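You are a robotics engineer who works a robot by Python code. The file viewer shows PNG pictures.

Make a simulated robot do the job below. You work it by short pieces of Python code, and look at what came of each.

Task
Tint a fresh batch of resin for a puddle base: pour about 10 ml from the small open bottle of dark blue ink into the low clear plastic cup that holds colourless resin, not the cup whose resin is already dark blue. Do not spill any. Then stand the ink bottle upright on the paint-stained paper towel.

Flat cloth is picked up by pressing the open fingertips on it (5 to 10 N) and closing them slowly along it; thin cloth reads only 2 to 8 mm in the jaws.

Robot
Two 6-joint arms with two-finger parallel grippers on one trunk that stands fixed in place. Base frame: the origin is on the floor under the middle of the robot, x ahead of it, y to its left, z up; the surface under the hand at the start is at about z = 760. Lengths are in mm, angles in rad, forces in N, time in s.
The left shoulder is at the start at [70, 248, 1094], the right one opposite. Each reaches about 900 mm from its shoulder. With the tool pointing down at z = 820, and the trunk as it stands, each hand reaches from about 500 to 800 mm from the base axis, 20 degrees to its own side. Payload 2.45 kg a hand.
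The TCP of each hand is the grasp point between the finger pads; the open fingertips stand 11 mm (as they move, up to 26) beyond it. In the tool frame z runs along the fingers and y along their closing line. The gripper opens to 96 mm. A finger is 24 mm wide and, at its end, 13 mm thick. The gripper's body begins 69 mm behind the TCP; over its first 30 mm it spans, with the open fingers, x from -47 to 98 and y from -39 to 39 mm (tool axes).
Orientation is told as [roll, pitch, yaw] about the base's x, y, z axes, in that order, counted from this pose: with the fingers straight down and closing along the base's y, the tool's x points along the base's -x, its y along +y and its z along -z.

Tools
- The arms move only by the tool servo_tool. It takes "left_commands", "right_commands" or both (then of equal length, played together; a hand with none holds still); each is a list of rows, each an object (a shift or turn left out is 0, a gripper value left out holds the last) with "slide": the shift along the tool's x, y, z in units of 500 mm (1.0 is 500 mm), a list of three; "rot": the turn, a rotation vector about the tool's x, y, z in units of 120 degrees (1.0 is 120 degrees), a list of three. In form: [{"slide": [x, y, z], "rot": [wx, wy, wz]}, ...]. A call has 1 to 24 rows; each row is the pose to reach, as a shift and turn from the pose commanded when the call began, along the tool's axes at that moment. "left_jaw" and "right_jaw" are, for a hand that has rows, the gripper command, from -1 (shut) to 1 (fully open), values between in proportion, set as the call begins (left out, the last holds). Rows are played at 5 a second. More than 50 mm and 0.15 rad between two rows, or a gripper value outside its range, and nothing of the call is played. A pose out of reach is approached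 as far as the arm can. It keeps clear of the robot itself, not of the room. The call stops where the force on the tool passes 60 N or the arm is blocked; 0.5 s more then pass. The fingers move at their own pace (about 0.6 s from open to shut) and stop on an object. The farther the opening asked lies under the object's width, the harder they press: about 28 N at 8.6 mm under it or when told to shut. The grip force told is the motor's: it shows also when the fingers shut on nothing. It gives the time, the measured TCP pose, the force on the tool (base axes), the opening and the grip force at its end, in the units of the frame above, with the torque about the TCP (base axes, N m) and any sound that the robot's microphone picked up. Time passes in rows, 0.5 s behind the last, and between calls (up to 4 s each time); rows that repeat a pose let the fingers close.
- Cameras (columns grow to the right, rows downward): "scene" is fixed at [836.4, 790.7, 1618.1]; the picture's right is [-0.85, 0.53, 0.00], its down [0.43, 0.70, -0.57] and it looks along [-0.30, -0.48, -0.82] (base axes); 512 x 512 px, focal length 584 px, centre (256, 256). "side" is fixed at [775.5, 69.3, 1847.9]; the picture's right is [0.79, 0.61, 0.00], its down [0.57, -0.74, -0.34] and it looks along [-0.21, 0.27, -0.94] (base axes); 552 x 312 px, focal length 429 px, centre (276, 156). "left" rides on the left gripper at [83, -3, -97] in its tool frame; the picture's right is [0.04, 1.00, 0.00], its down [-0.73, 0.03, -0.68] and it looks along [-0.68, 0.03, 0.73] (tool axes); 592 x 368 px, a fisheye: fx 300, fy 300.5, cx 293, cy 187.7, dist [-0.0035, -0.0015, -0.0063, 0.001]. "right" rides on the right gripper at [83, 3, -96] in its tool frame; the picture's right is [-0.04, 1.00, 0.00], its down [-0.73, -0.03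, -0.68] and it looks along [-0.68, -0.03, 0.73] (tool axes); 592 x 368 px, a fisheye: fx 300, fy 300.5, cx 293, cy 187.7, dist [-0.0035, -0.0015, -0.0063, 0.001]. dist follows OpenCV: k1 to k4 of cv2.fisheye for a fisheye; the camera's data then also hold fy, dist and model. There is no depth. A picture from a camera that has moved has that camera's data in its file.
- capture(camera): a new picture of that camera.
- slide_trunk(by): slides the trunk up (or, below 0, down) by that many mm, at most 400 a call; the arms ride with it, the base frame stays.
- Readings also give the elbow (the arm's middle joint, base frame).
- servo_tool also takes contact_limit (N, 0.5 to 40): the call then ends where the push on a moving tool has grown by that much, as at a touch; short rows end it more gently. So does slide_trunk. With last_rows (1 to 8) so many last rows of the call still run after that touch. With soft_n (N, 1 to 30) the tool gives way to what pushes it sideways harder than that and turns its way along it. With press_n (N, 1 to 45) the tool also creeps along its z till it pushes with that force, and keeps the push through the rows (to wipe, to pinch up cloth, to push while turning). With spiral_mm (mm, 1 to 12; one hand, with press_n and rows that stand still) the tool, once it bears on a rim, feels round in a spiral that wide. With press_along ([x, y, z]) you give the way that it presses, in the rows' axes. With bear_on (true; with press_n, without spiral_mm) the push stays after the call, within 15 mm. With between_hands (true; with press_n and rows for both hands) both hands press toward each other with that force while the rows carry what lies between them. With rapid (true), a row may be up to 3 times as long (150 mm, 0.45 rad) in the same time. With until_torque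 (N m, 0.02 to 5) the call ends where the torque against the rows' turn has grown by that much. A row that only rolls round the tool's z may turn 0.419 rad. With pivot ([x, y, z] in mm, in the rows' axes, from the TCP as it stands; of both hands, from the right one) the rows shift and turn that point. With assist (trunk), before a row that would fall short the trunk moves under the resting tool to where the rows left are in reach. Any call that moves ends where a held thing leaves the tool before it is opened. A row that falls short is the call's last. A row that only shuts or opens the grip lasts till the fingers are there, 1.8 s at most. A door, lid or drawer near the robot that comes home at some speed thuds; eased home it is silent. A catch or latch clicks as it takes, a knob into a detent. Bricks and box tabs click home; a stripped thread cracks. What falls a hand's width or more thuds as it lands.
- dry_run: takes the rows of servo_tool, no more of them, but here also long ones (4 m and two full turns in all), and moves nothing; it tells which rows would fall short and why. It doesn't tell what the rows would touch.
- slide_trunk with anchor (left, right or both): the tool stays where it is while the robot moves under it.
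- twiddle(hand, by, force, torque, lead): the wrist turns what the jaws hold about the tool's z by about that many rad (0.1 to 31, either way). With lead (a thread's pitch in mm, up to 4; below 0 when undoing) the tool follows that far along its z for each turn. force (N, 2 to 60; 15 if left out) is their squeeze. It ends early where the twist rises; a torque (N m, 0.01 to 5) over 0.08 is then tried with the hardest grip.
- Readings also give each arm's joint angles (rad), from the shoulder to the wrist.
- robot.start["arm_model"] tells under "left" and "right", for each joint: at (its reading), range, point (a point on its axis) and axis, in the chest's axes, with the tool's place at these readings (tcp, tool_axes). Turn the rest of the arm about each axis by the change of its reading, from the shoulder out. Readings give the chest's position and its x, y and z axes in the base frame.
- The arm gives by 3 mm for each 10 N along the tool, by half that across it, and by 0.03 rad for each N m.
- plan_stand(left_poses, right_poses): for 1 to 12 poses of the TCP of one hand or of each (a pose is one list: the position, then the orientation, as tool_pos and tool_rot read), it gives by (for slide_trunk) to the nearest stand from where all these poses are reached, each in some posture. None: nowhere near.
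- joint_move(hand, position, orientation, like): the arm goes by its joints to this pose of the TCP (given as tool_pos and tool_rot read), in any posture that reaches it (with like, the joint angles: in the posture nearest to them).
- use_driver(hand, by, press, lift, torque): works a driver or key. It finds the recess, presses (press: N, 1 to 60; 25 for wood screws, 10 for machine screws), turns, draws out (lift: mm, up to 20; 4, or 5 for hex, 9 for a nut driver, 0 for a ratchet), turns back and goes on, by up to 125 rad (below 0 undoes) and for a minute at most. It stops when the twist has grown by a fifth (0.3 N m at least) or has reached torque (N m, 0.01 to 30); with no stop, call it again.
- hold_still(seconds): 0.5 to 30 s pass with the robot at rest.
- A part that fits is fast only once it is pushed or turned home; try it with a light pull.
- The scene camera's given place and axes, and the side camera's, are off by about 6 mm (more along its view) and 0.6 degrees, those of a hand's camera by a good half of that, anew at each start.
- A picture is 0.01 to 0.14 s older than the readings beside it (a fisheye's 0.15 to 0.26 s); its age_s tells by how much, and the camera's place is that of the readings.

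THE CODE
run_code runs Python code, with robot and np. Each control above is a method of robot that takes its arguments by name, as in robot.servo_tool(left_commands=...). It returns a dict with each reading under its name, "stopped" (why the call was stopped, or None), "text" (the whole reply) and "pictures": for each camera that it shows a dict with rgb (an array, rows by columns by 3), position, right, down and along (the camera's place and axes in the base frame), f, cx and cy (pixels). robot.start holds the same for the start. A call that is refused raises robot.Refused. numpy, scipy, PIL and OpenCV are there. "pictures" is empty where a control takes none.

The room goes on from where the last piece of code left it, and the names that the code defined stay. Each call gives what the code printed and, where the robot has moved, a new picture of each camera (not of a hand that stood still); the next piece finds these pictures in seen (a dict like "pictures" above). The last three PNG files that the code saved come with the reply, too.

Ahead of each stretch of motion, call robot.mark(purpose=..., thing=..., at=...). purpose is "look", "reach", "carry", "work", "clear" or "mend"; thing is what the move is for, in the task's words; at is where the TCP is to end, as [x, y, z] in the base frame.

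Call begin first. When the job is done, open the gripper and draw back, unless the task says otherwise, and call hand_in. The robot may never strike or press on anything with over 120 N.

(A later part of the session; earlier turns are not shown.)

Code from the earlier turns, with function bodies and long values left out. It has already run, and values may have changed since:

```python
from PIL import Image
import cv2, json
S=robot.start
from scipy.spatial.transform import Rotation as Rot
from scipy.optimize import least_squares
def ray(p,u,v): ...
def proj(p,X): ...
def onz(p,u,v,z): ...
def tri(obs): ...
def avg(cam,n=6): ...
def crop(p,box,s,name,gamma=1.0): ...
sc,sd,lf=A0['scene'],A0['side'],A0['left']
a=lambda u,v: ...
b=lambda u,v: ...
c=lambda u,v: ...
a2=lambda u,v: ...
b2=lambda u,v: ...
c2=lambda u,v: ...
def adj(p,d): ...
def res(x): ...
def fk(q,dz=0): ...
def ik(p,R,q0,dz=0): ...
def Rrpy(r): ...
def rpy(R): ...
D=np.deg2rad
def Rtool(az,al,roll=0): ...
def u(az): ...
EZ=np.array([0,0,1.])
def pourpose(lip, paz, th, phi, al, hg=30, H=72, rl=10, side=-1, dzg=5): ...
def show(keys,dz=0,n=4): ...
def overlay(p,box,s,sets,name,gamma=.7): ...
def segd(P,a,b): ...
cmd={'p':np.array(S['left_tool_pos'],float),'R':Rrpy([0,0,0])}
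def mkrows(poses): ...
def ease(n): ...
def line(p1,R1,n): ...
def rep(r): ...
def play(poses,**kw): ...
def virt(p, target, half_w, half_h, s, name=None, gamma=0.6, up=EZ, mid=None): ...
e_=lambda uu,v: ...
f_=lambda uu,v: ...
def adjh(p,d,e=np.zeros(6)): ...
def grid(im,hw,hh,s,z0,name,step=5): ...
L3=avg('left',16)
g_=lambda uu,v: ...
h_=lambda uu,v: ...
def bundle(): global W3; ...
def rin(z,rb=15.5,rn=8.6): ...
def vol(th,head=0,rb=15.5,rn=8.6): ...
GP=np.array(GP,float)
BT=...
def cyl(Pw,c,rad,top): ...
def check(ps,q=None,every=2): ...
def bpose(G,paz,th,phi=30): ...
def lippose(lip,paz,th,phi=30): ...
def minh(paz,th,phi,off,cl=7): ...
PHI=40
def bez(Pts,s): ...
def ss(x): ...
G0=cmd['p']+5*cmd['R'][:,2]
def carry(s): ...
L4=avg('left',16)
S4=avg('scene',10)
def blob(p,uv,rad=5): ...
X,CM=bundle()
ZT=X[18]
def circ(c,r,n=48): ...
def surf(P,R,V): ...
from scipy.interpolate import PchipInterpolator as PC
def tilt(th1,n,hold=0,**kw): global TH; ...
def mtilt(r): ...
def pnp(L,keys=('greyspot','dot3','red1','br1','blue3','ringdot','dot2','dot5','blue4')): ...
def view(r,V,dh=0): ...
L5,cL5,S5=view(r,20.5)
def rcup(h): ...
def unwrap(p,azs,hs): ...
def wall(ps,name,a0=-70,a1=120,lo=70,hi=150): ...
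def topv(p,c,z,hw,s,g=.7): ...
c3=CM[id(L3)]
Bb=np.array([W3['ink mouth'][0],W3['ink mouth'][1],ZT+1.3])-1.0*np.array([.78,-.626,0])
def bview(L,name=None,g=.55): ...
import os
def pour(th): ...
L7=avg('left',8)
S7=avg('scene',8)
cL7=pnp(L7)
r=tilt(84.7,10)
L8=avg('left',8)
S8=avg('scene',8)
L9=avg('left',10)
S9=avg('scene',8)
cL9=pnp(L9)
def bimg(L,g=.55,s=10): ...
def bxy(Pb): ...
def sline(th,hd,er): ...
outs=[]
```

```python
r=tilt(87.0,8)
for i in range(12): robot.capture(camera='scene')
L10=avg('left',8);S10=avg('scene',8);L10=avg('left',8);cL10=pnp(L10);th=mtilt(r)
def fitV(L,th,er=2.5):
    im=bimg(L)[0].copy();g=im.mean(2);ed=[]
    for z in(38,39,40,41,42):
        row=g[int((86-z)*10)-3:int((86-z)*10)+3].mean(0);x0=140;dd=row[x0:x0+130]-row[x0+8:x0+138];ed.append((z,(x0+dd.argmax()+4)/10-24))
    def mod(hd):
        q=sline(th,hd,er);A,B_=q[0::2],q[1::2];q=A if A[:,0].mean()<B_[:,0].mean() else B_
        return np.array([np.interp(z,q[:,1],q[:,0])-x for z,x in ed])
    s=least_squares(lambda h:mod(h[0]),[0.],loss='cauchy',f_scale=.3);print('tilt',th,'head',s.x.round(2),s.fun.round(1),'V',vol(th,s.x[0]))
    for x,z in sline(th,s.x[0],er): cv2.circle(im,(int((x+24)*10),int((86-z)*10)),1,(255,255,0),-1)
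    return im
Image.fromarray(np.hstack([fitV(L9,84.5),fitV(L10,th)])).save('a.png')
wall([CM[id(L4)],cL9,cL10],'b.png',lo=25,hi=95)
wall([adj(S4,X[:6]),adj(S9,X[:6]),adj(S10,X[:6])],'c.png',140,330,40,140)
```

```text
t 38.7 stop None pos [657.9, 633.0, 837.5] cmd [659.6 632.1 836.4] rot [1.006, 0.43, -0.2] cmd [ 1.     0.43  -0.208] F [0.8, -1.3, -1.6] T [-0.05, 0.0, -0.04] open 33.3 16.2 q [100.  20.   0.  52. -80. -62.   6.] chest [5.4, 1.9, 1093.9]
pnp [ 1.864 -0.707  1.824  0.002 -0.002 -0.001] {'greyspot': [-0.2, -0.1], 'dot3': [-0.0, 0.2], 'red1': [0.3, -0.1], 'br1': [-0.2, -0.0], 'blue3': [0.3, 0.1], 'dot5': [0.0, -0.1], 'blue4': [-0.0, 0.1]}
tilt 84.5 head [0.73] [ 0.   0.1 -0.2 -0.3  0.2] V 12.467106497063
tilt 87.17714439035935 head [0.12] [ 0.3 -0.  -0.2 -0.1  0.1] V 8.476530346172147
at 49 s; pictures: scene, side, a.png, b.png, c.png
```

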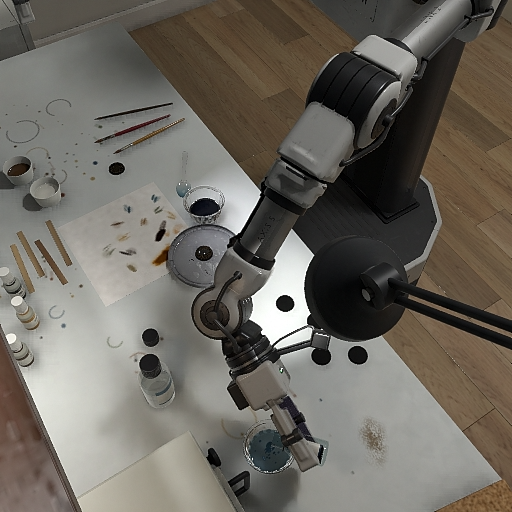

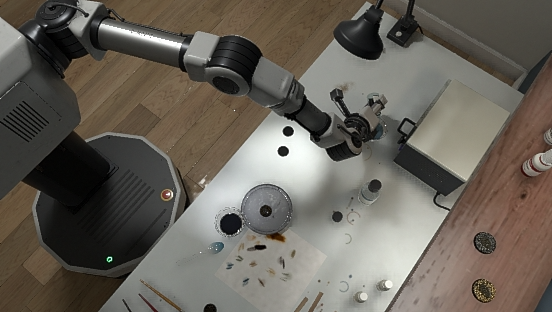

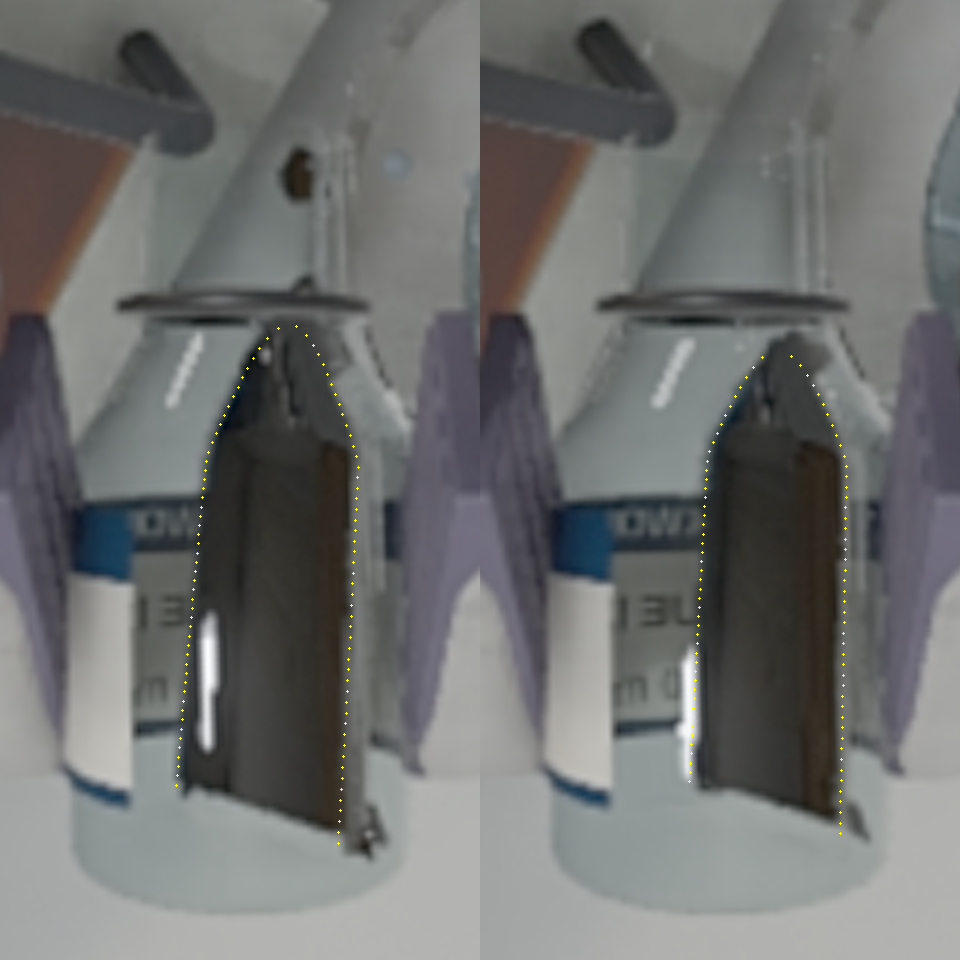

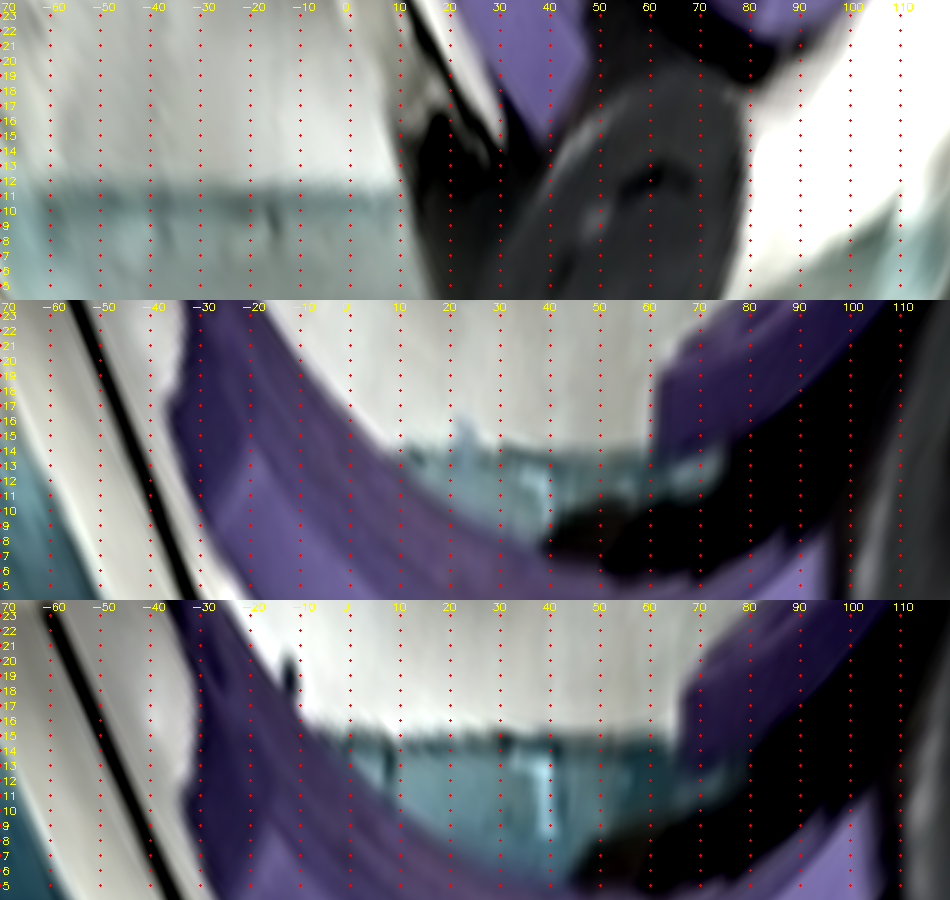

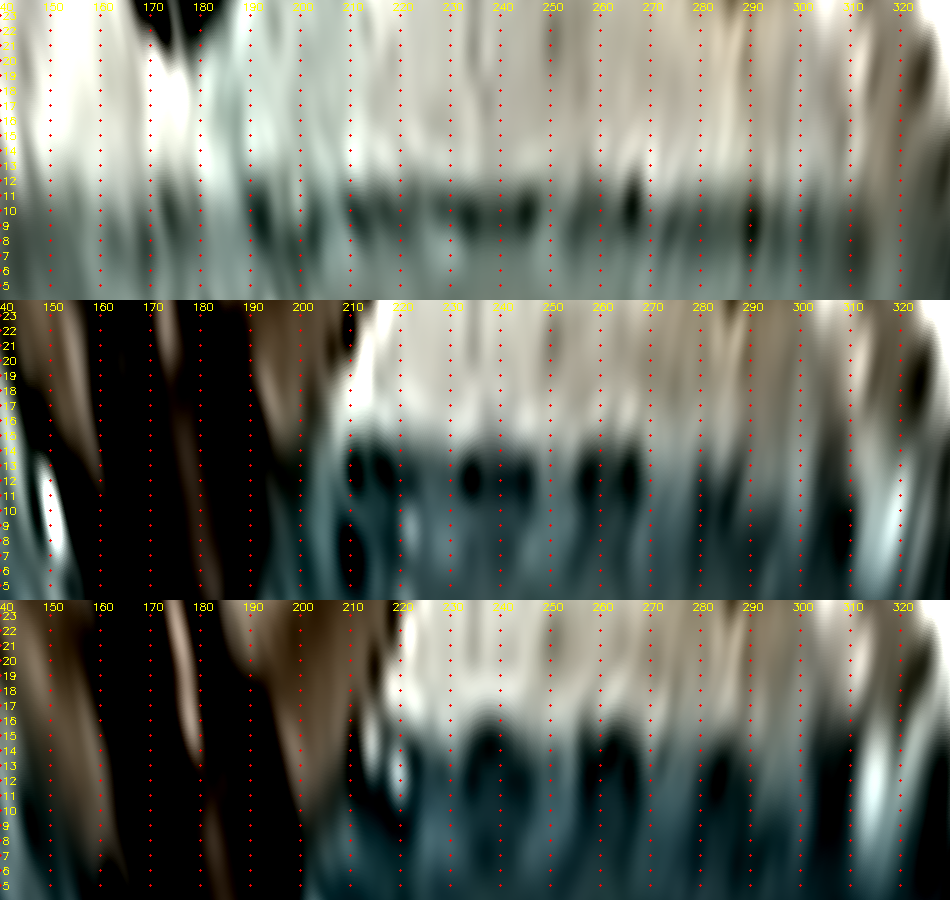

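```python
fh=PC([58,65,70,77,80,83,86,90,94],[59.7,53.5,49,42,38.3,35,31.5,27.5,24]);fo=PC([58,70,81,94],[9,6,2,2])
check([pour(t) for t in range(87,57,-4)],every=1)
robot.mark(purpose='work',thing='end the pour: tilt the ink bottle back over the cup',at=pour(58)[0].tolist())
r=tilt(58,12)
L11=avg('left',4);cL11=pnp(L11)
Image.fromarray(np.hstack([bview(L4),bview(L11)])).save('a.png');os.remove('t.png')
wall([CM[id(L4)],cL11],'b.png',lo=25,hi=95)
crop(L11,(0,0,592,368),2,'c.png',.7)
```

```text
0 [660. 632. 836.] [ 98.  20.  48. -78. -61.   4.] e0.000 lamp 163 cup 5.3 big 67 minz 36 tilt 87.0
1 [659. 632. 838.] [100.  21.  50. -76. -59.   5.] e0.000 lamp 153 cup 5.3 big 69 minz 37 tilt 83.0
2 [657. 631. 840.] [101.  21.  50. -73. -58.   6.] e0.000 lamp 144 cup 5.1 big 71 minz 39 tilt 79.0
3 [655. 631. 842.] [103.  22.  51. -70. -58.   7.] e0.000 lamp 135 cup 5.6 big 75 minz 41 tilt 75.0
4 [652. 630. 843.] [104.  22.  51. -67. -57.   9.] e0.000 lamp 127 cup 6.3 big 81 minz 42 tilt 71.0
5 [649. 628. 843.] [105.  23.  51. -64. -57.  11.] e0.000 lamp 120 cup 7.2 big 87 minz 43 tilt 67.0
6 [647. 626. 844.] [105.  24.  52. -62. -56.  13.] e0.000 lamp 113 cup 8.5 big 93 minz 45 tilt 63.0
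7 [646. 623. 845.] [106.  24.  52. -59. -56.  17.] e0.000 lamp 108 cup 10.1 big 100 minz 46 tilt 59.0
t 51.6 stop None pos [642.5, 623.2, 846.9] cmd [645.1 622.1 845.1] rot [0.705, 0.014, 0.101] cmd [0.707 0.011 0.101] F [0.1, -0.3, -0.8] T [0.01, -0.01, -0.03] open 33.3 16.5 q [109.  25.   0.  56. -61. -55.  19.] chest [5.0, 2.1, 1093.9]
pnp [-0.959 -1.166  0.938  0.002 -0.002 -0.   ] {'greyspot': [-0.1, -0.3], 'dot3': [-0.1, 0.0], 'red1': [0.2, 0.0], 'br1': [-0.2, -0.2], 'blue3': [0.0, 0.0], 'ringdot': [0.1, 0.2], 'dot2': [0.1, -0.1], 'dot5': [0.1, 0.0], 'blue4': [-0.1, 0.1]}
at 53 s; pictures: scene, left, side, a.png, b.png, c.png
```

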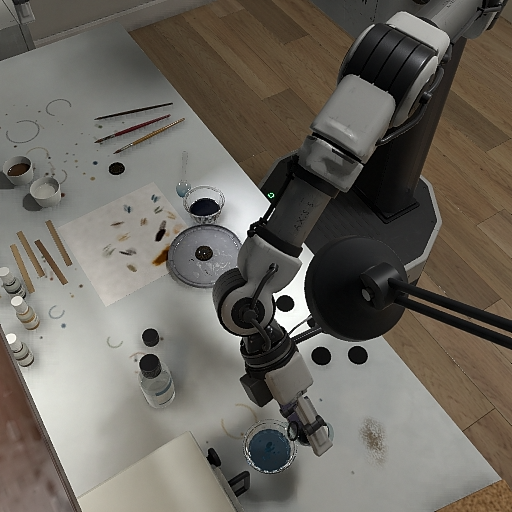

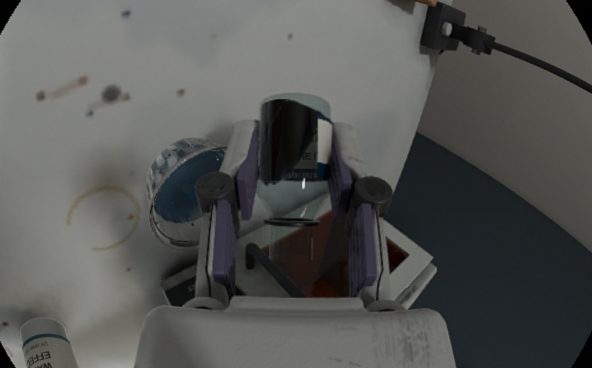

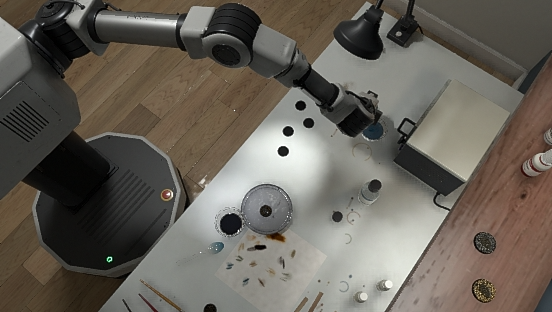

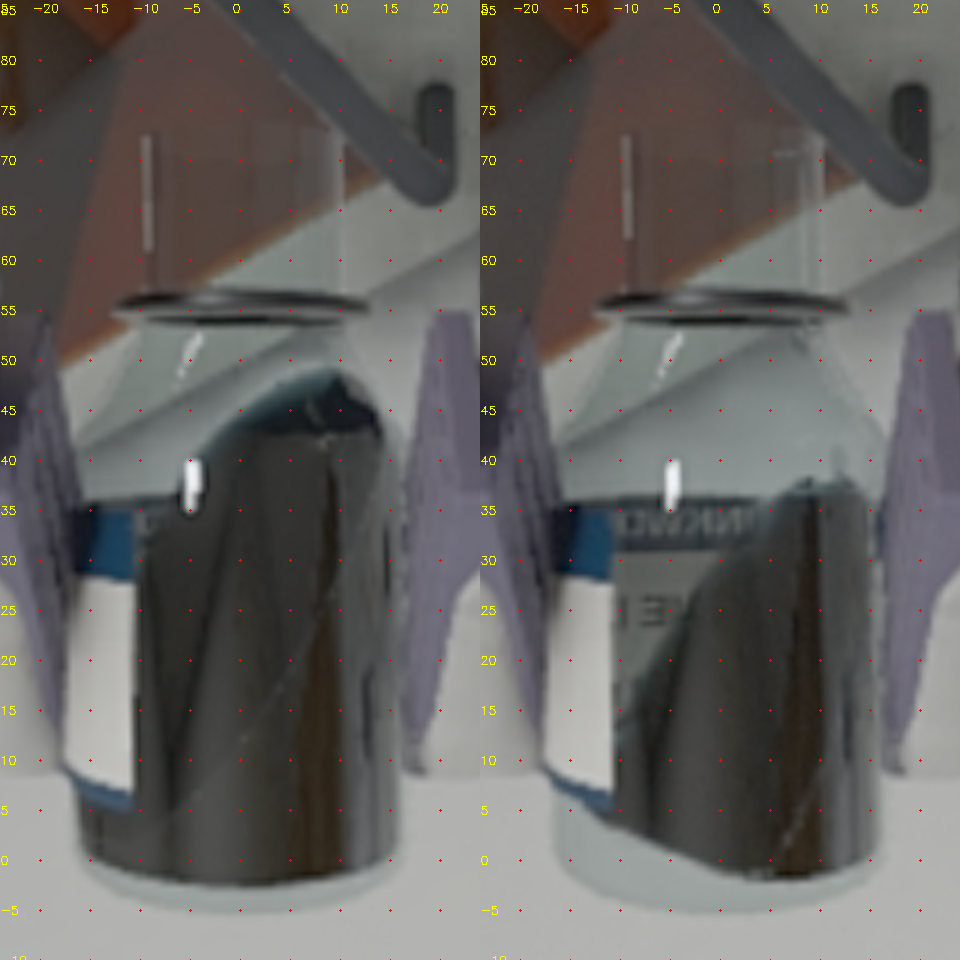

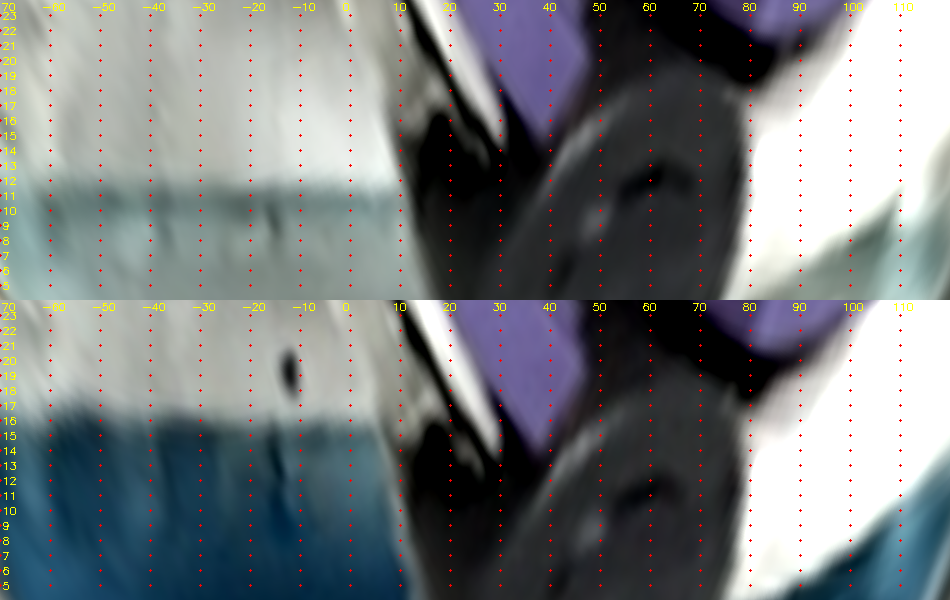

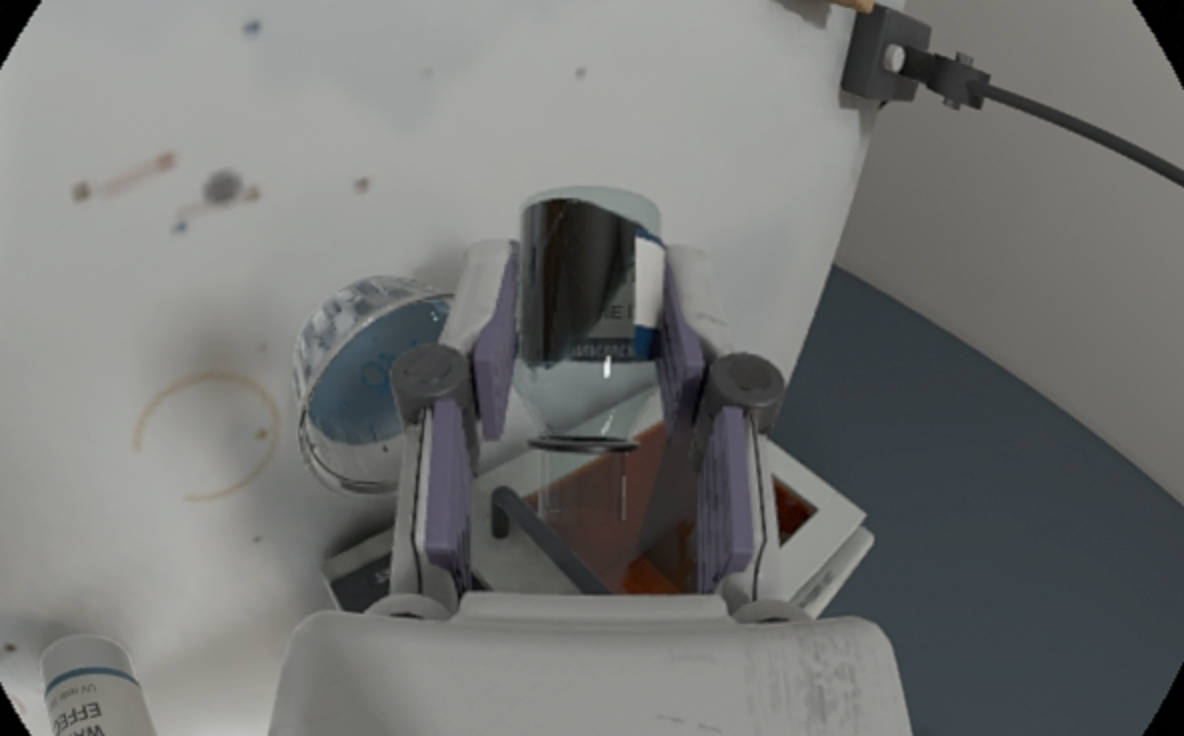

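```python
from scipy.optimize import brentq
L12=avg('left',8);outs=[]
for L,Vs in((L4,(20.4,)),(L12,(9.,10.5))):
    im=bimg(L)[0].copy()
    for V,col in zip(Vs,((255,255,0),(255,0,0))):
        for x,z in sline(57.9,brentq(lambda h:vol(57.9,h)-V,-70,30),0): cv2.circle(im,(int((x+24)*10),int((86-z)*10)),1,col,-1)
    outs.append(im)
Image.fromarray(np.hstack(outs)).save('a.png')
cS=CM[id(sc)]
print('towel',[onz(cS,*q,ZT).round(0) for q in((106.5,306),(58,229),(152,182))],onz(CM[id(sd)],180+105/3,825/3,ZT).round(0))
BC=tri([(cS,204.5,201),(CM[id(sd)],180+150/3,665/3)])[0];DI=tri([(cS,206,255.5),(CM[id(sd)],266.5,208.5)])[0];print('blue cup',BC,'dish',DI)
GT=np.array([712.,165.,G0[2]]);AZT=35
Gs=cmd['p']+5*cmd['R'][:,2]
def back(s):
    G=bez([Gs,Gs+[0,-150,22],GT+[-15,90,75],GT+[0,0,60],GT+[0,0,10]],s)
    th=58*np.clip(1-s/.42,0,1)**1.4
    paz=float(PC([0,.25,.45,.85,1],[-27,8,8,AZT-50,AZT-50])(s))
    return bpose(G,paz,th,PHI)
ps=[back(s) for s in ease(24)]
check(ps,every=1)
print([(round(cyl(p+np.r_[GP,BT]@R.T,BC,40,800)),round(cyl(p+np.r_[GP,BT]@R.T,DI,70,780))) for p,R in ps])
st=[(cmd['p'],cmd['R'])]+ps
print(max(np.linalg.norm(a_[0]-b_[0]) for a_,b_ in zip(st,st[1:])),max(Rot.from_matrix(a_[1].T@b_[1]).magnitude() for a_,b_ in zip(st,st[1:])))
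```

```text
towel [array([787., 254., 761.]), array([795.,  58., 761.]), array([599.,  47., 761.])] [598.  49. 761.]
blue cup [548.6 169.3 795.3] dish [595.5 255.9 764.8]
0 [645. 619. 846.] [107.  24.  52. -58. -56.  19.] e0.000 lamp 106 cup 11.2 big 102 minz 47 tilt 57.0
1 [645. 610. 847.] [108.  24.  53. -56. -56.  22.] e0.000 lamp 106 cup 13.3 big 100 minz 48 tilt 54.2
2 [646. 596. 849.] [109.  23.  55. -55. -56.  29.] e0.000 lamp 108 cup 16.6 big 97 minz 50 tilt 49.9
3 [647. 576. 851.] [111.  22.  59. -53. -54.  38.] e0.000 lamp 113 cup 21.0 big 91 minz 52 tilt 44.2
4 [648. 551. 854.] [113.  21.  63. -54. -52.  50.] e0.000 lamp 126 cup 30.3 big 83 minz 56 tilt 37.5
5 [651. 521. 856.] [116.  18.  69. -56. -49.  64.] e0.000 lamp 147 cup 46.7 big 73 minz 59 tilt 30.2
6 [655. 488. 859.] [118.  15.  75. -60. -45.  81.] e0.000 lamp 177 cup 71.7 big 67 minz 61 tilt 22.6
7 [659. 451. 860.] [120.  11.  81. -67. -41.  97.] e0.000 lamp 213 cup 100.4 big 62 minz 64 tilt 15.1
8 [665. 413. 861.] [120.   6.  86. -76. -38. 114.] e0.000 lamp 251 cup 130.3 big 56 minz 66 tilt 8.2
9 [671. 375. 861.] [120.   1.  89. -82. -37. 128.] e0.000 lamp 291 cup 163.6 big 68 minz 68 tilt 2.5
10 [677. 337. 860.] [120.  -5.  88. -80. -37. 132.] e0.000 lamp 328 cup 197.7 big 91 minz 68 tilt 0.0
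11 [683. 302. 859.] [119.  -9.  86. -75. -37. 130.] e0.000 lamp 359 cup 230.5 big 118 minz 66 tilt 0.0
12 [689. 270. 856.] [119. -13.  85. -73. -36. 129.] e0.000 lamp 385 cup 260.1 big 140 minz 64 tilt 0.0
13 [694. 243. 853.] [119. -15.  85. -75. -33. 129.] e0.000 lamp 404 cup 286.0 big 158 minz 60 tilt 0.0
14 [699. 219. 848.] [118. -17.  85. -78. -31. 130.] e0.000 lamp 418 cup 308.0 big 175 minz 56 tilt 0.0
15 [702. 201. 842.] [118. -19.  85. -81. -29. 131.] e0.000 lamp 429 cup 325.8 big 189 minz 50 tilt 0.0
16 [705. 187. 836.] [117. -20.  85. -84. -27. 132.] e0.000 lamp 436 cup 339.5 big 201 minz 44 tilt 0.0
17 [707. 177. 830.] [116. -21.  84. -84. -27. 133.] e0.000 lamp 443 cup 349.2 big 210 minz 38 tilt 0.0
18 [708. 170. 823.] [115. -21.  83. -83. -27. 132.] e0.000 lamp 448 cup 355.5 big 216 minz 31 tilt 0.0
19 [709. 166. 817.] [114. -22.  82. -83. -28. 132.] e0.000 lamp 450 cup 359.2 big 219 minz 25 tilt 0.0
20 [709. 164. 812.] [114. -22.  81. -83. -28. 132.] e0.000 lamp 451 cup 361.1 big 221 minz 19 tilt 0.0
21 [709. 163. 807.] [113. -22.  81. -84. -28. 133.] e0.000 lamp 452 cup 361.9 big 222 minz 15 tilt 0.0
22 [709. 163. 805.] [113. -22.  80. -84. -28. 133.] e0.000 lamp 452 cup 362.1 big 222 minz 12 tilt 0.0
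23 [709. 163. 804.] [112. -22.  80. -84. -29. 133.] e0.000 lamp 452 cup 362.1 big 222 minz 11 tilt 0.0
[(328, 228), (318, 224), (299, 215), (274, 189), (243, 159), (208, 128), (173, 102), (139, 87), (107, 79), (79, 71), (57, 58), (47, 50), (44, 46), (41, 44), (38, 44), (36, 46), (35, 48), (37, 49), (41, 50), (43, 50), (45, 50), (46, 47), (46, 46), (46, 45)]
38.94295990414431 0.1704512410354358
at 53 s; pictures: a.png
```

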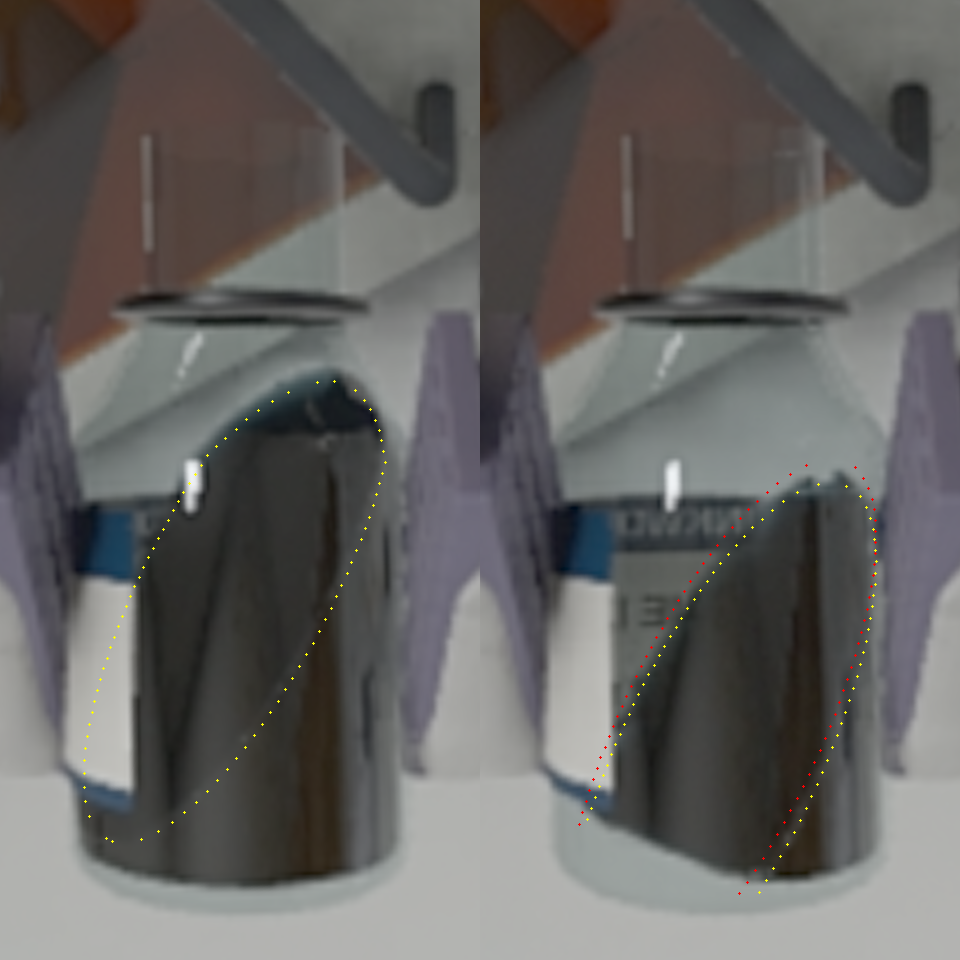

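```python
GT=np.array([724.,184.,G0[2]]);AZT=35
def back(s):
    G=bez([Gs,Gs+[0,-125,22],GT+[-25,100,75],GT+[0,0,60],GT+[0,0,9]],s)
    th=58*np.clip(1-s/.56,0,1)**1.4
    paz=float(PC([0,.33,.5,.9,1],[-27,6,6,AZT-50,AZT-50])(s))
    return bpose(G,paz,th,PHI)
ps=[back(s) for s in ease(24)]
q=check(ps,every=2)
cl=[(round(cyl(p+np.r_[GP,BT]@R.T,BC,40,800)),round(cyl(p+np.r_[GP,BT]@R.T,DI,70,780))) for p,R in ps];print(cl)
st=[(cmd['p'],cmd['R'])]+ps
mr=max(Rot.from_matrix(a_[1].T@b_[1]).magnitude() for a_,b_ in zip(st,st[1:]));print(mr)
t=robot.dry_run(left_commands=mkrows(ps))['text'];print(t)
assert mr<.15 and 'every row' in t and np.min(cl)>25
robot.mark(purpose='carry',thing='ink bottle onto the paint-stained paper towel',at=(ps[-1][0]-9*EZ).tolist())
r=play(ps)
L13=avg('left',6)
Image.fromarray(np.hstack([bview(L3),bview(L13)])).save('a.png');os.remove('t.png')
```

```text
1 [645. 612. 847.] [107.  24.  53. -57. -56.  21.] e0.000 lamp 106 cup 13.0 big 100 minz 48 tilt 55.2
3 [647. 583. 851.] [110.  22.  57. -54. -55.  33.] e0.000 lamp 113 cup 19.7 big 92 minz 52 tilt 47.6
5 [652. 534. 856.] [114.  19.  65. -53. -52.  52.] e0.000 lamp 138 cup 39.2 big 73 minz 58 tilt 36.7
7 [661. 470. 860.] [117.  13.  74. -57. -46.  77.] e0.000 lamp 192 cup 86.6 big 59 minz 63 tilt 24.3
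9 [674. 397. 861.] [119.   4.  82. -67. -39. 103.] e0.000 lamp 263 cup 143.5 big 55 minz 66 tilt 12.2
11 [688. 325. 859.] [119.  -6.  84. -74. -37. 123.] e0.000 lamp 334 cup 207.8 big 96 minz 66 tilt 2.5
13 [701. 265. 852.] [118. -13.  83. -74. -35. 127.] e0.000 lamp 385 cup 264.0 big 136 minz 60 tilt 0.0
15 [711. 222. 842.] [117. -16.  82. -78. -31. 128.] e0.000 lamp 411 cup 305.0 big 167 minz 50 tilt 0.0
17 [717. 197. 829.] [115. -18.  82. -84. -28. 130.] e0.000 lamp 423 cup 329.8 big 188 minz 37 tilt 0.0
19 [720. 185. 816.] [113. -19.  80. -85. -28. 131.] e0.000 lamp 430 cup 340.9 big 198 minz 24 tilt 0.0
21 [721. 182. 806.] [112. -19.  79. -85. -28. 131.] e0.000 lamp 432 cup 343.8 big 201 minz 14 tilt 0.0
23 [721. 182. 803.] [111. -19.  79. -86. -28. 132.] e0.000 lamp 432 cup 344.1 big 201 minz 10 tilt 0.0
[(328, 228), (321, 225), (306, 219), (285, 201), (259, 175), (229, 148), (197, 121), (163, 101), (131, 92), (101, 84), (78, 70), (58, 57), (47, 50), (42, 46), (39, 45), (36, 47), (33, 50), (31, 51), (32, 51), (34, 50), (36, 47), (37, 45), (37, 43), (37, 42)]
0.13774629393845095
every row is in reach
t 58.9 stop None pos [718.7, 182.8, 801.5] cmd [721.1 182.  802.5] rot [0.003, -0.787, 0.608] cmd [ 0.    -0.785  0.611] F [-0.4, -0.9, -0.2] T [-0.02, -0.01, 0.01] open 33.3 15.7 q [113. -19.   0.  81. -88. -28. 134.] chest [5.7, 0.0, 1093.9]
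at 59 s; pictures: scene, left, side, a.png
```

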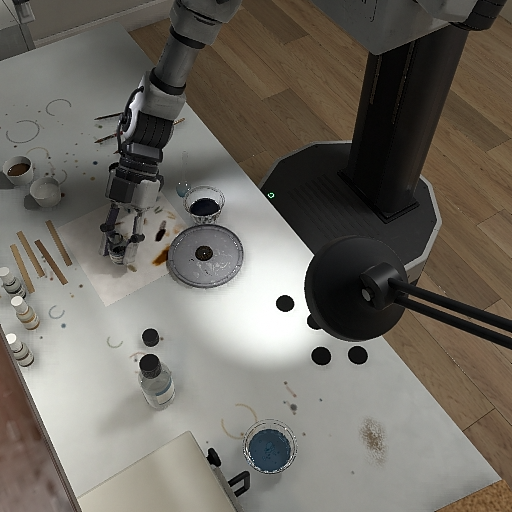

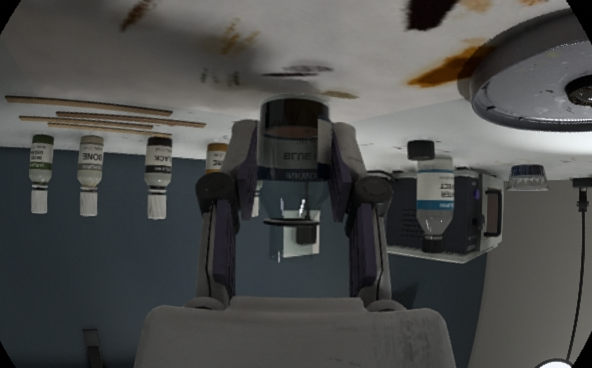

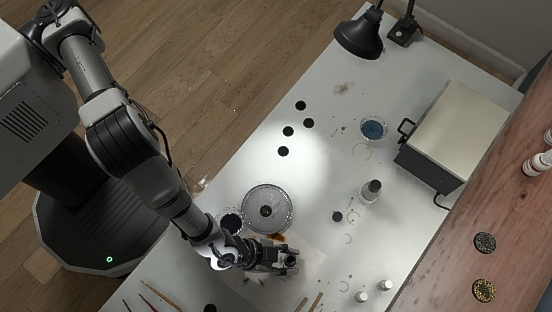

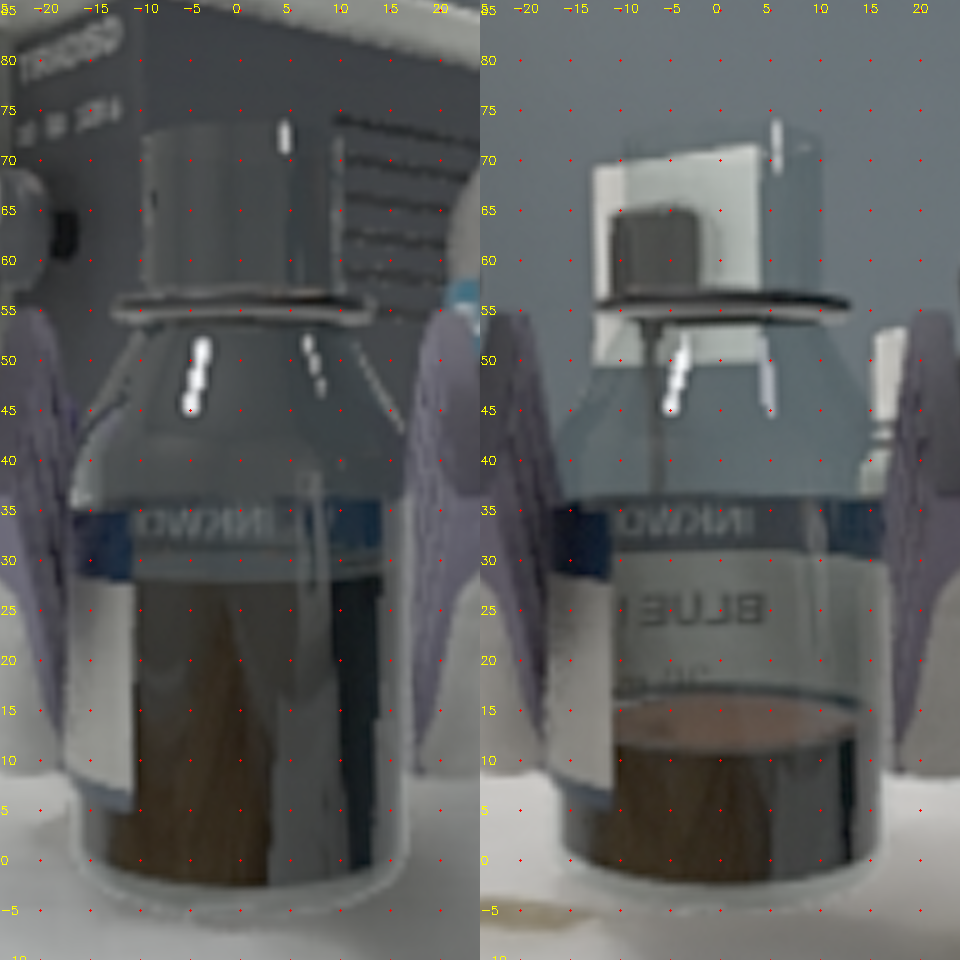

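```python
pc,Rc=cmd['p'].copy(),cmd['R'].copy()
robot.mark(purpose='carry',thing='ink bottle onto the paint-stained paper towel',at=(pc-9*EZ).tolist())
r=play([(pc-d*EZ,Rc) for d in(1.5,3.5,5.2,6.6,7.8,9,10,11,12,13)],contact_limit=3);print(r['text'][:400])
```

```text
t 61.3 stop stopped in row 9 (left hand): the force on the tool changed by as much as was asked; the commanded pose now lies on the row's line, as far along as the tool got pos [719.7, 185.6, 795.8] cmd [719.7 185.6 795.8] rot [0.002, -0.787, 0.61] cmd [ 0.002 -0.787  0.61 ] F [-0.7, 0.1, -0.1] T [-0.01, 0.0, 0.0] open 33.3 16.5 q [111. -19.   0.  80. -89. -28. 135.] chest [5.4, -0.1, 1093.9]
time_s: 61.3
left_tool_pos: [719.7, 185.6, 795.8]
left_tool_rot: [0.002, -0.787, 0.61]
left_wrist_force: [-0.7, 0.1, -0.1]
left_wrist_torque: [-0.01, 0.0, 0.0]
left_opening: 33.3
left_finger_force: 16.5
left_joint angles: [1.946, -0.33, 0.0, 1.403, -1.55, -0.497, 2.363]
left_elbow: [409.9, 127.8, 1193.3]
right_tool_pos: [680.4, -248.7, 1009.9]
right_tool_rot: [0.0, 0.003, -0.003]
right_wrist_force
at 61 s; pictures: scene, left, side
```

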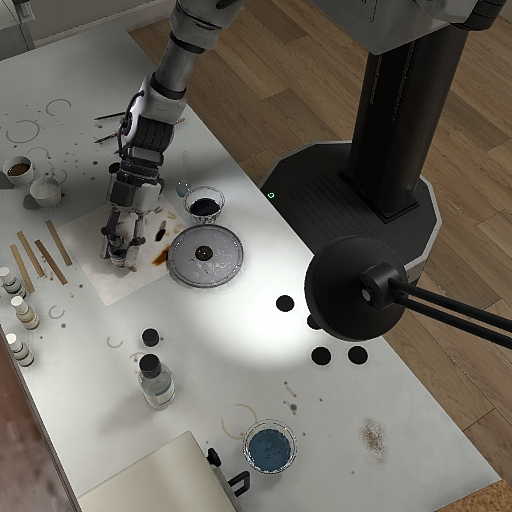

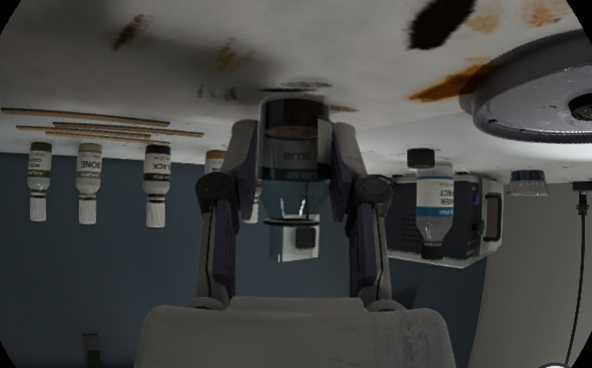

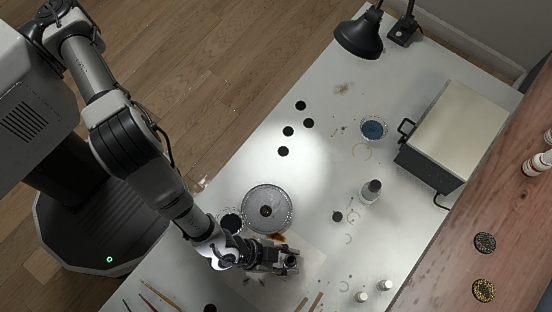

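```python
pend=cmd['p']+[-35,-5,150]
ps=[(bez([cmd['p'],cmd['p']+70*EZ-12*u(35),pend],s),cmd['R']) for s in ease(12)]
check(ps,every=3);print([round(cyl(p+GP@R.T,BC,40,800)) for p,R in ps])
robot.mark(purpose='clear',thing='ink bottle on the paper towel',at=pend.tolist())
r=play([(cmd['p'],cmd['R'])],left_jaw=0.6)
assert r['left_opening']>65
r=play(ps);print(r['text'][-200:])
SF=avg('scene',8);DF=avg('side',8);LF=avg('left',6)
def two(p,q,box,s,name,g=.8):
    a_=crop(p,box,s,name,g);b_=crop(q,box,s,name,g);Image.fromarray(np.hstack([np.array(a_),np.array(b_)])).save(name)
two(sc,SF,(215,370,355,510),4,'a.png');two(sc,SF,(40,170,260,420),3,'b.png');two(sd,DF,(335,90,415,175),7,'c.png')
```

```text
2 [716. 184. 818.] [114. -19.  81. -85. -28. 132.] e0.000 lamp 433 cup 342.2 big 200 minz 26 tilt 0.1
5 [706. 181. 868.] [122. -21.  86. -79. -26. 127.] e0.000 lamp 440 cup 349.7 big 206 minz 76 tilt 0.1
8 [692. 180. 921.] [130. -22.  91. -70. -24. 119.] e0.000 lamp 442 cup 363.1 big 214 minz 129 tilt 0.1
11 [685. 181. 946.] [133. -23.  93. -65. -23. 114.] e0.000 lamp 442 cup 371.3 big 222 minz 153 tilt 0.1
[33, 33, 33, 37, 47, 62, 78, 95, 110, 122, 131, 134]
t 62.0 stop None pos [719.8, 183.7, 794.6] cmd [719.7 185.6 795.8] rot [0.007, -0.786, 0.603] cmd [ 0.002 -0.787  0.61 ] F [-0.3, -0.2, 0.2] T [0.01, 0.03, -0.01] open 76.4 0.0 q [111. -19.   0.  80. -88. -28. 135.] chest [5.5, -0.1, 1093.9]
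t 63.7 stop None pos [710.0, 178.1, 851.0] cmd [684.7 180.6 945.8] rot [0.007, -0.786, 0.603] cmd [ 0.002 -0.787  0.61 ] F [-0.6, -0.4, 1.0] T [0.01, 0.04, 0.01] open 76.4 0.0 q [120. -21.   0.  86. -81. -26. 129.] chest [5.7, -0.1, 1093.9]
urn about the tool's z of: [5.236, -0.698]
trunk travel left (down, up): [-579.0, 261.0]
chest position: [5.7, -0.1, 1093.9]
chest axes: [[1.0, 0.0, -0.005], [0.0, 1.0, 0.0006], [0.005, -0.0006, 1.0]]
at 64 s; pictures: scene, left, side, a.png, b.png, c.png
```

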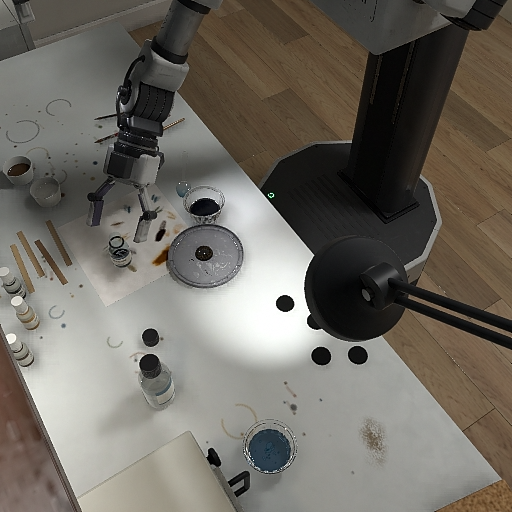

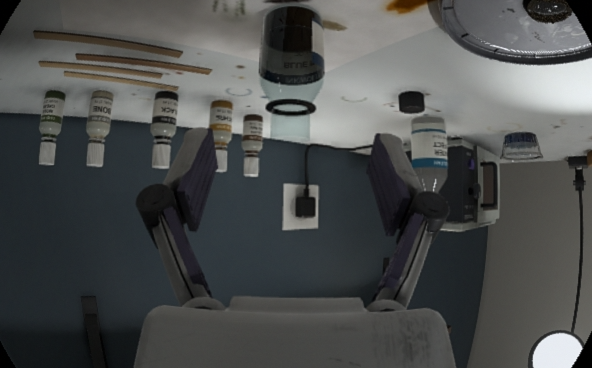

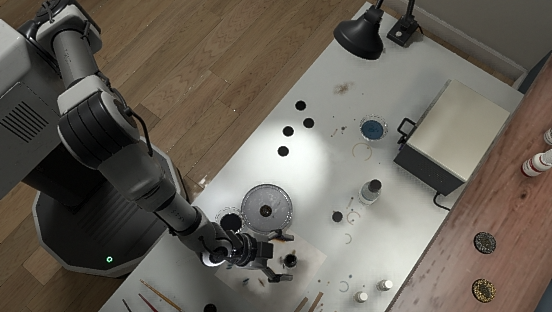

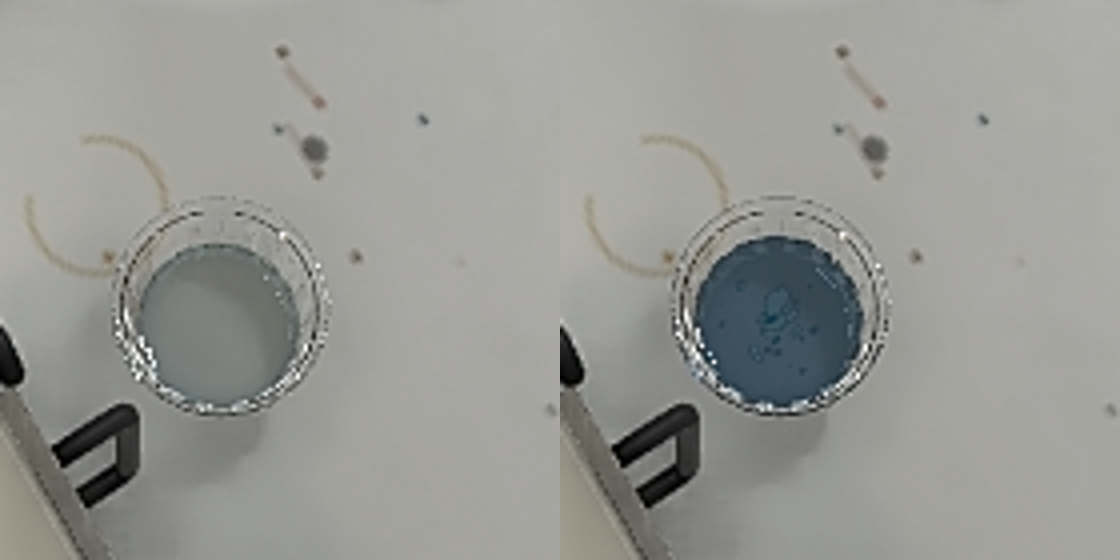

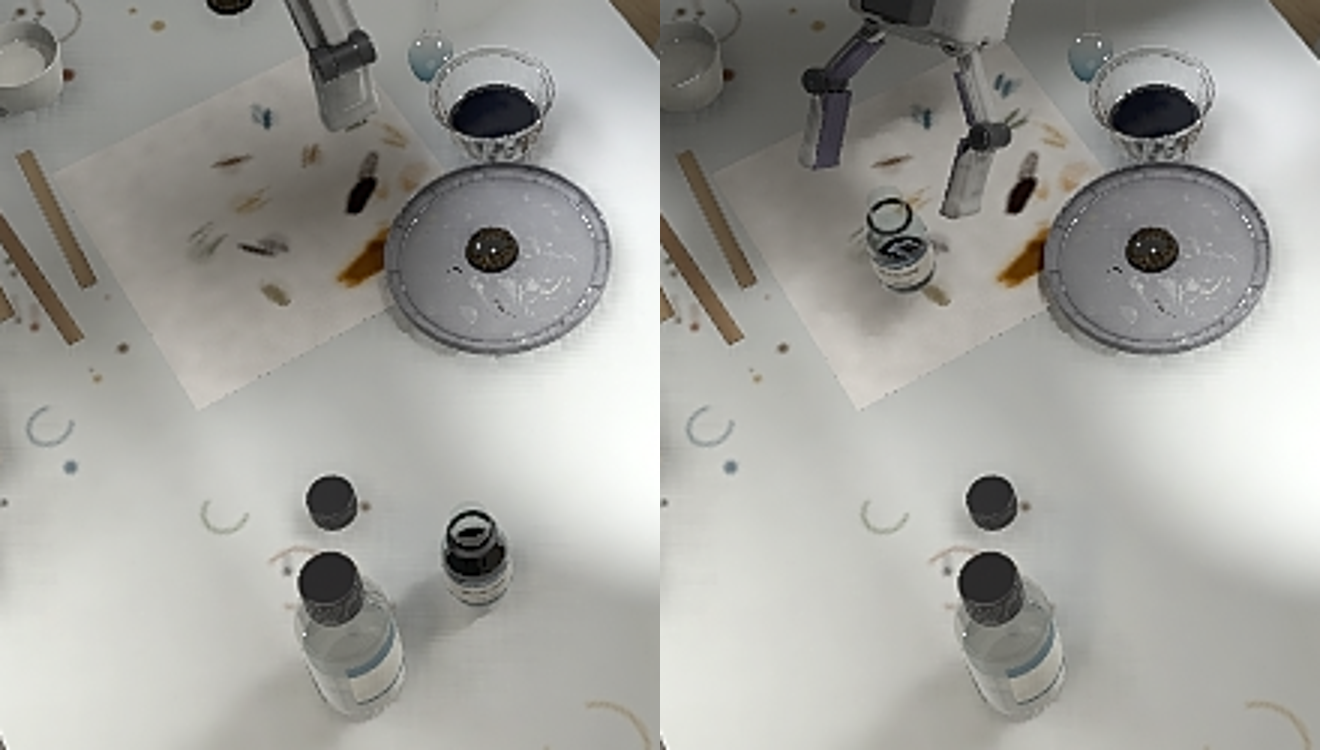

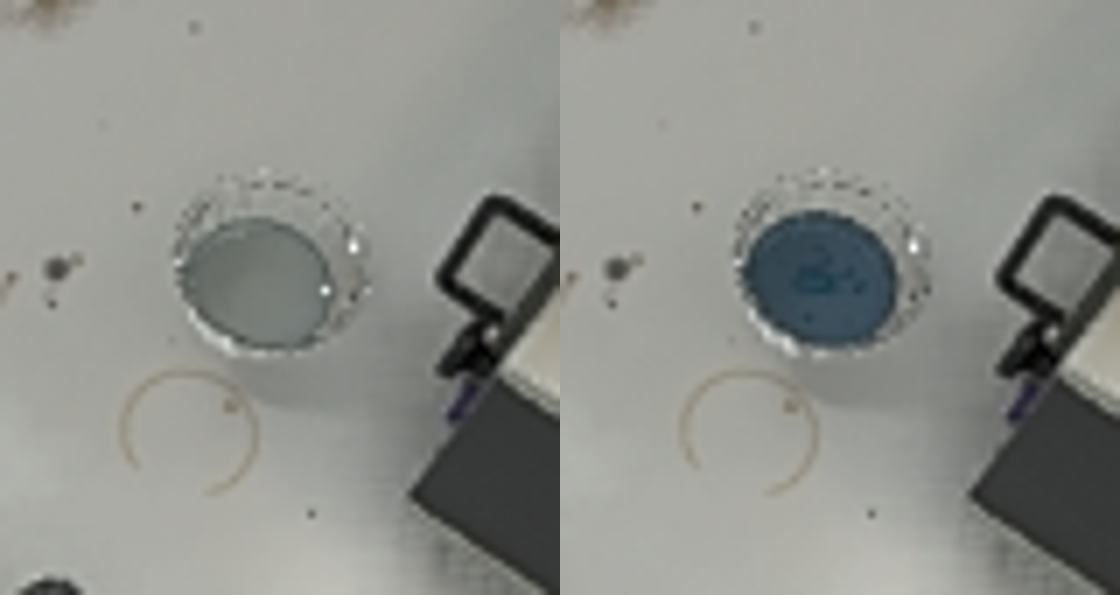

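```python
print(r['text'][:900])
print({k:v for k,v in r.items() if k not in S and k!='pictures'})
cmd['p'],cmd['R']=np.array(r['left_tool_pos']),Rrpy(r['left_tool_rot'])
pend=cmd['p']+[-20,35,105]
ps=[(bez([cmd['p'],cmd['p']+[-5,8,50],pend],s),cmd['R']) for s in ease(9)]
check(ps,every=2);print(robot.dry_run(left_commands=mkrows(ps))['text'])
```

```text
time_s: 63.7
left_tool_pos: [710.0, 178.1, 851.0]
left_tool_rot: [0.007, -0.786, 0.603]
left_wrist_force: [-0.6, -0.4, 1.0]
left_wrist_torque: [0.01, 0.04, 0.01]
left_opening: 76.4
left_finger_force: 0.0
left_joint angles: [2.094, -0.368, 0.0, 1.501, -1.414, -0.454, 2.257]
left_elbow: [389.0, 113.7, 1242.9]
left hand out of reach, approached as far as the arm can: row 6 (row 6: the arm would meet the robot's body; short by 15.0 mm and 0.0 rad)
right_tool_pos: [680.7, -248.7, 1009.7]
right_tool_rot: [0.0, 0.003, -0.003]
right_wrist_force: [-0.3, 0.3, -0.5]
right_wrist_torque: [-0.03, -0.01, 0.02]
right_opening: 95.9
right_finger_force: 0.1
right_joint angles: [2.276, 0.0, 0.0, 1.112, 0.0, -1.162, 0.002]
right_elbow: [376.8, -247.0, 1314.9]
left joints allow a turn about the tool's z of: [5.236, -0.698]
trunk travel left (down, up): [-579.0, 261.0]
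chest position: [5.7, -0.1, 1093.9]
chest
{'left hand out of reach, approached as far as the arm can': "row 6 (row 6: the arm would meet the robot's body; short by 15.0 mm and 0.0 rad)", "left joints allow a turn about the tool's z of": [5.236, -0.698]}
1 [709. 180. 864.] [121. -21.  85. -79. -26. 126.] e0.000 lamp 440 cup 349.6 big 206 minz 71 tilt 0.3
3 [704. 188. 894.] [125. -20.  88. -76. -25. 122.] e0.000 lamp 433 cup 348.1 big 200 minz 101 tilt 0.3
5 [697. 200. 928.] [130. -19.  92. -73. -24. 118.] e0.000 lamp 422 cup 346.6 big 195 minz 135 tilt 0.3
7 [691. 211. 952.] [133. -18.  94. -71. -23. 115.] e0.000 lamp 411 cup 345.9 big 195 minz 160 tilt 0.3
left hand would fall short: row 2, 3, 4, 5, 6, 7, 8, 9 (row 2: the arm would meet the robot's body; short by 12.0 mm and 0.0 rad; the last pose is in reach with the trunk moved by 50.0 mm; with assist the robot looks for a place from which the rows are in reach)
at 64 s; pictures: scene, side
```

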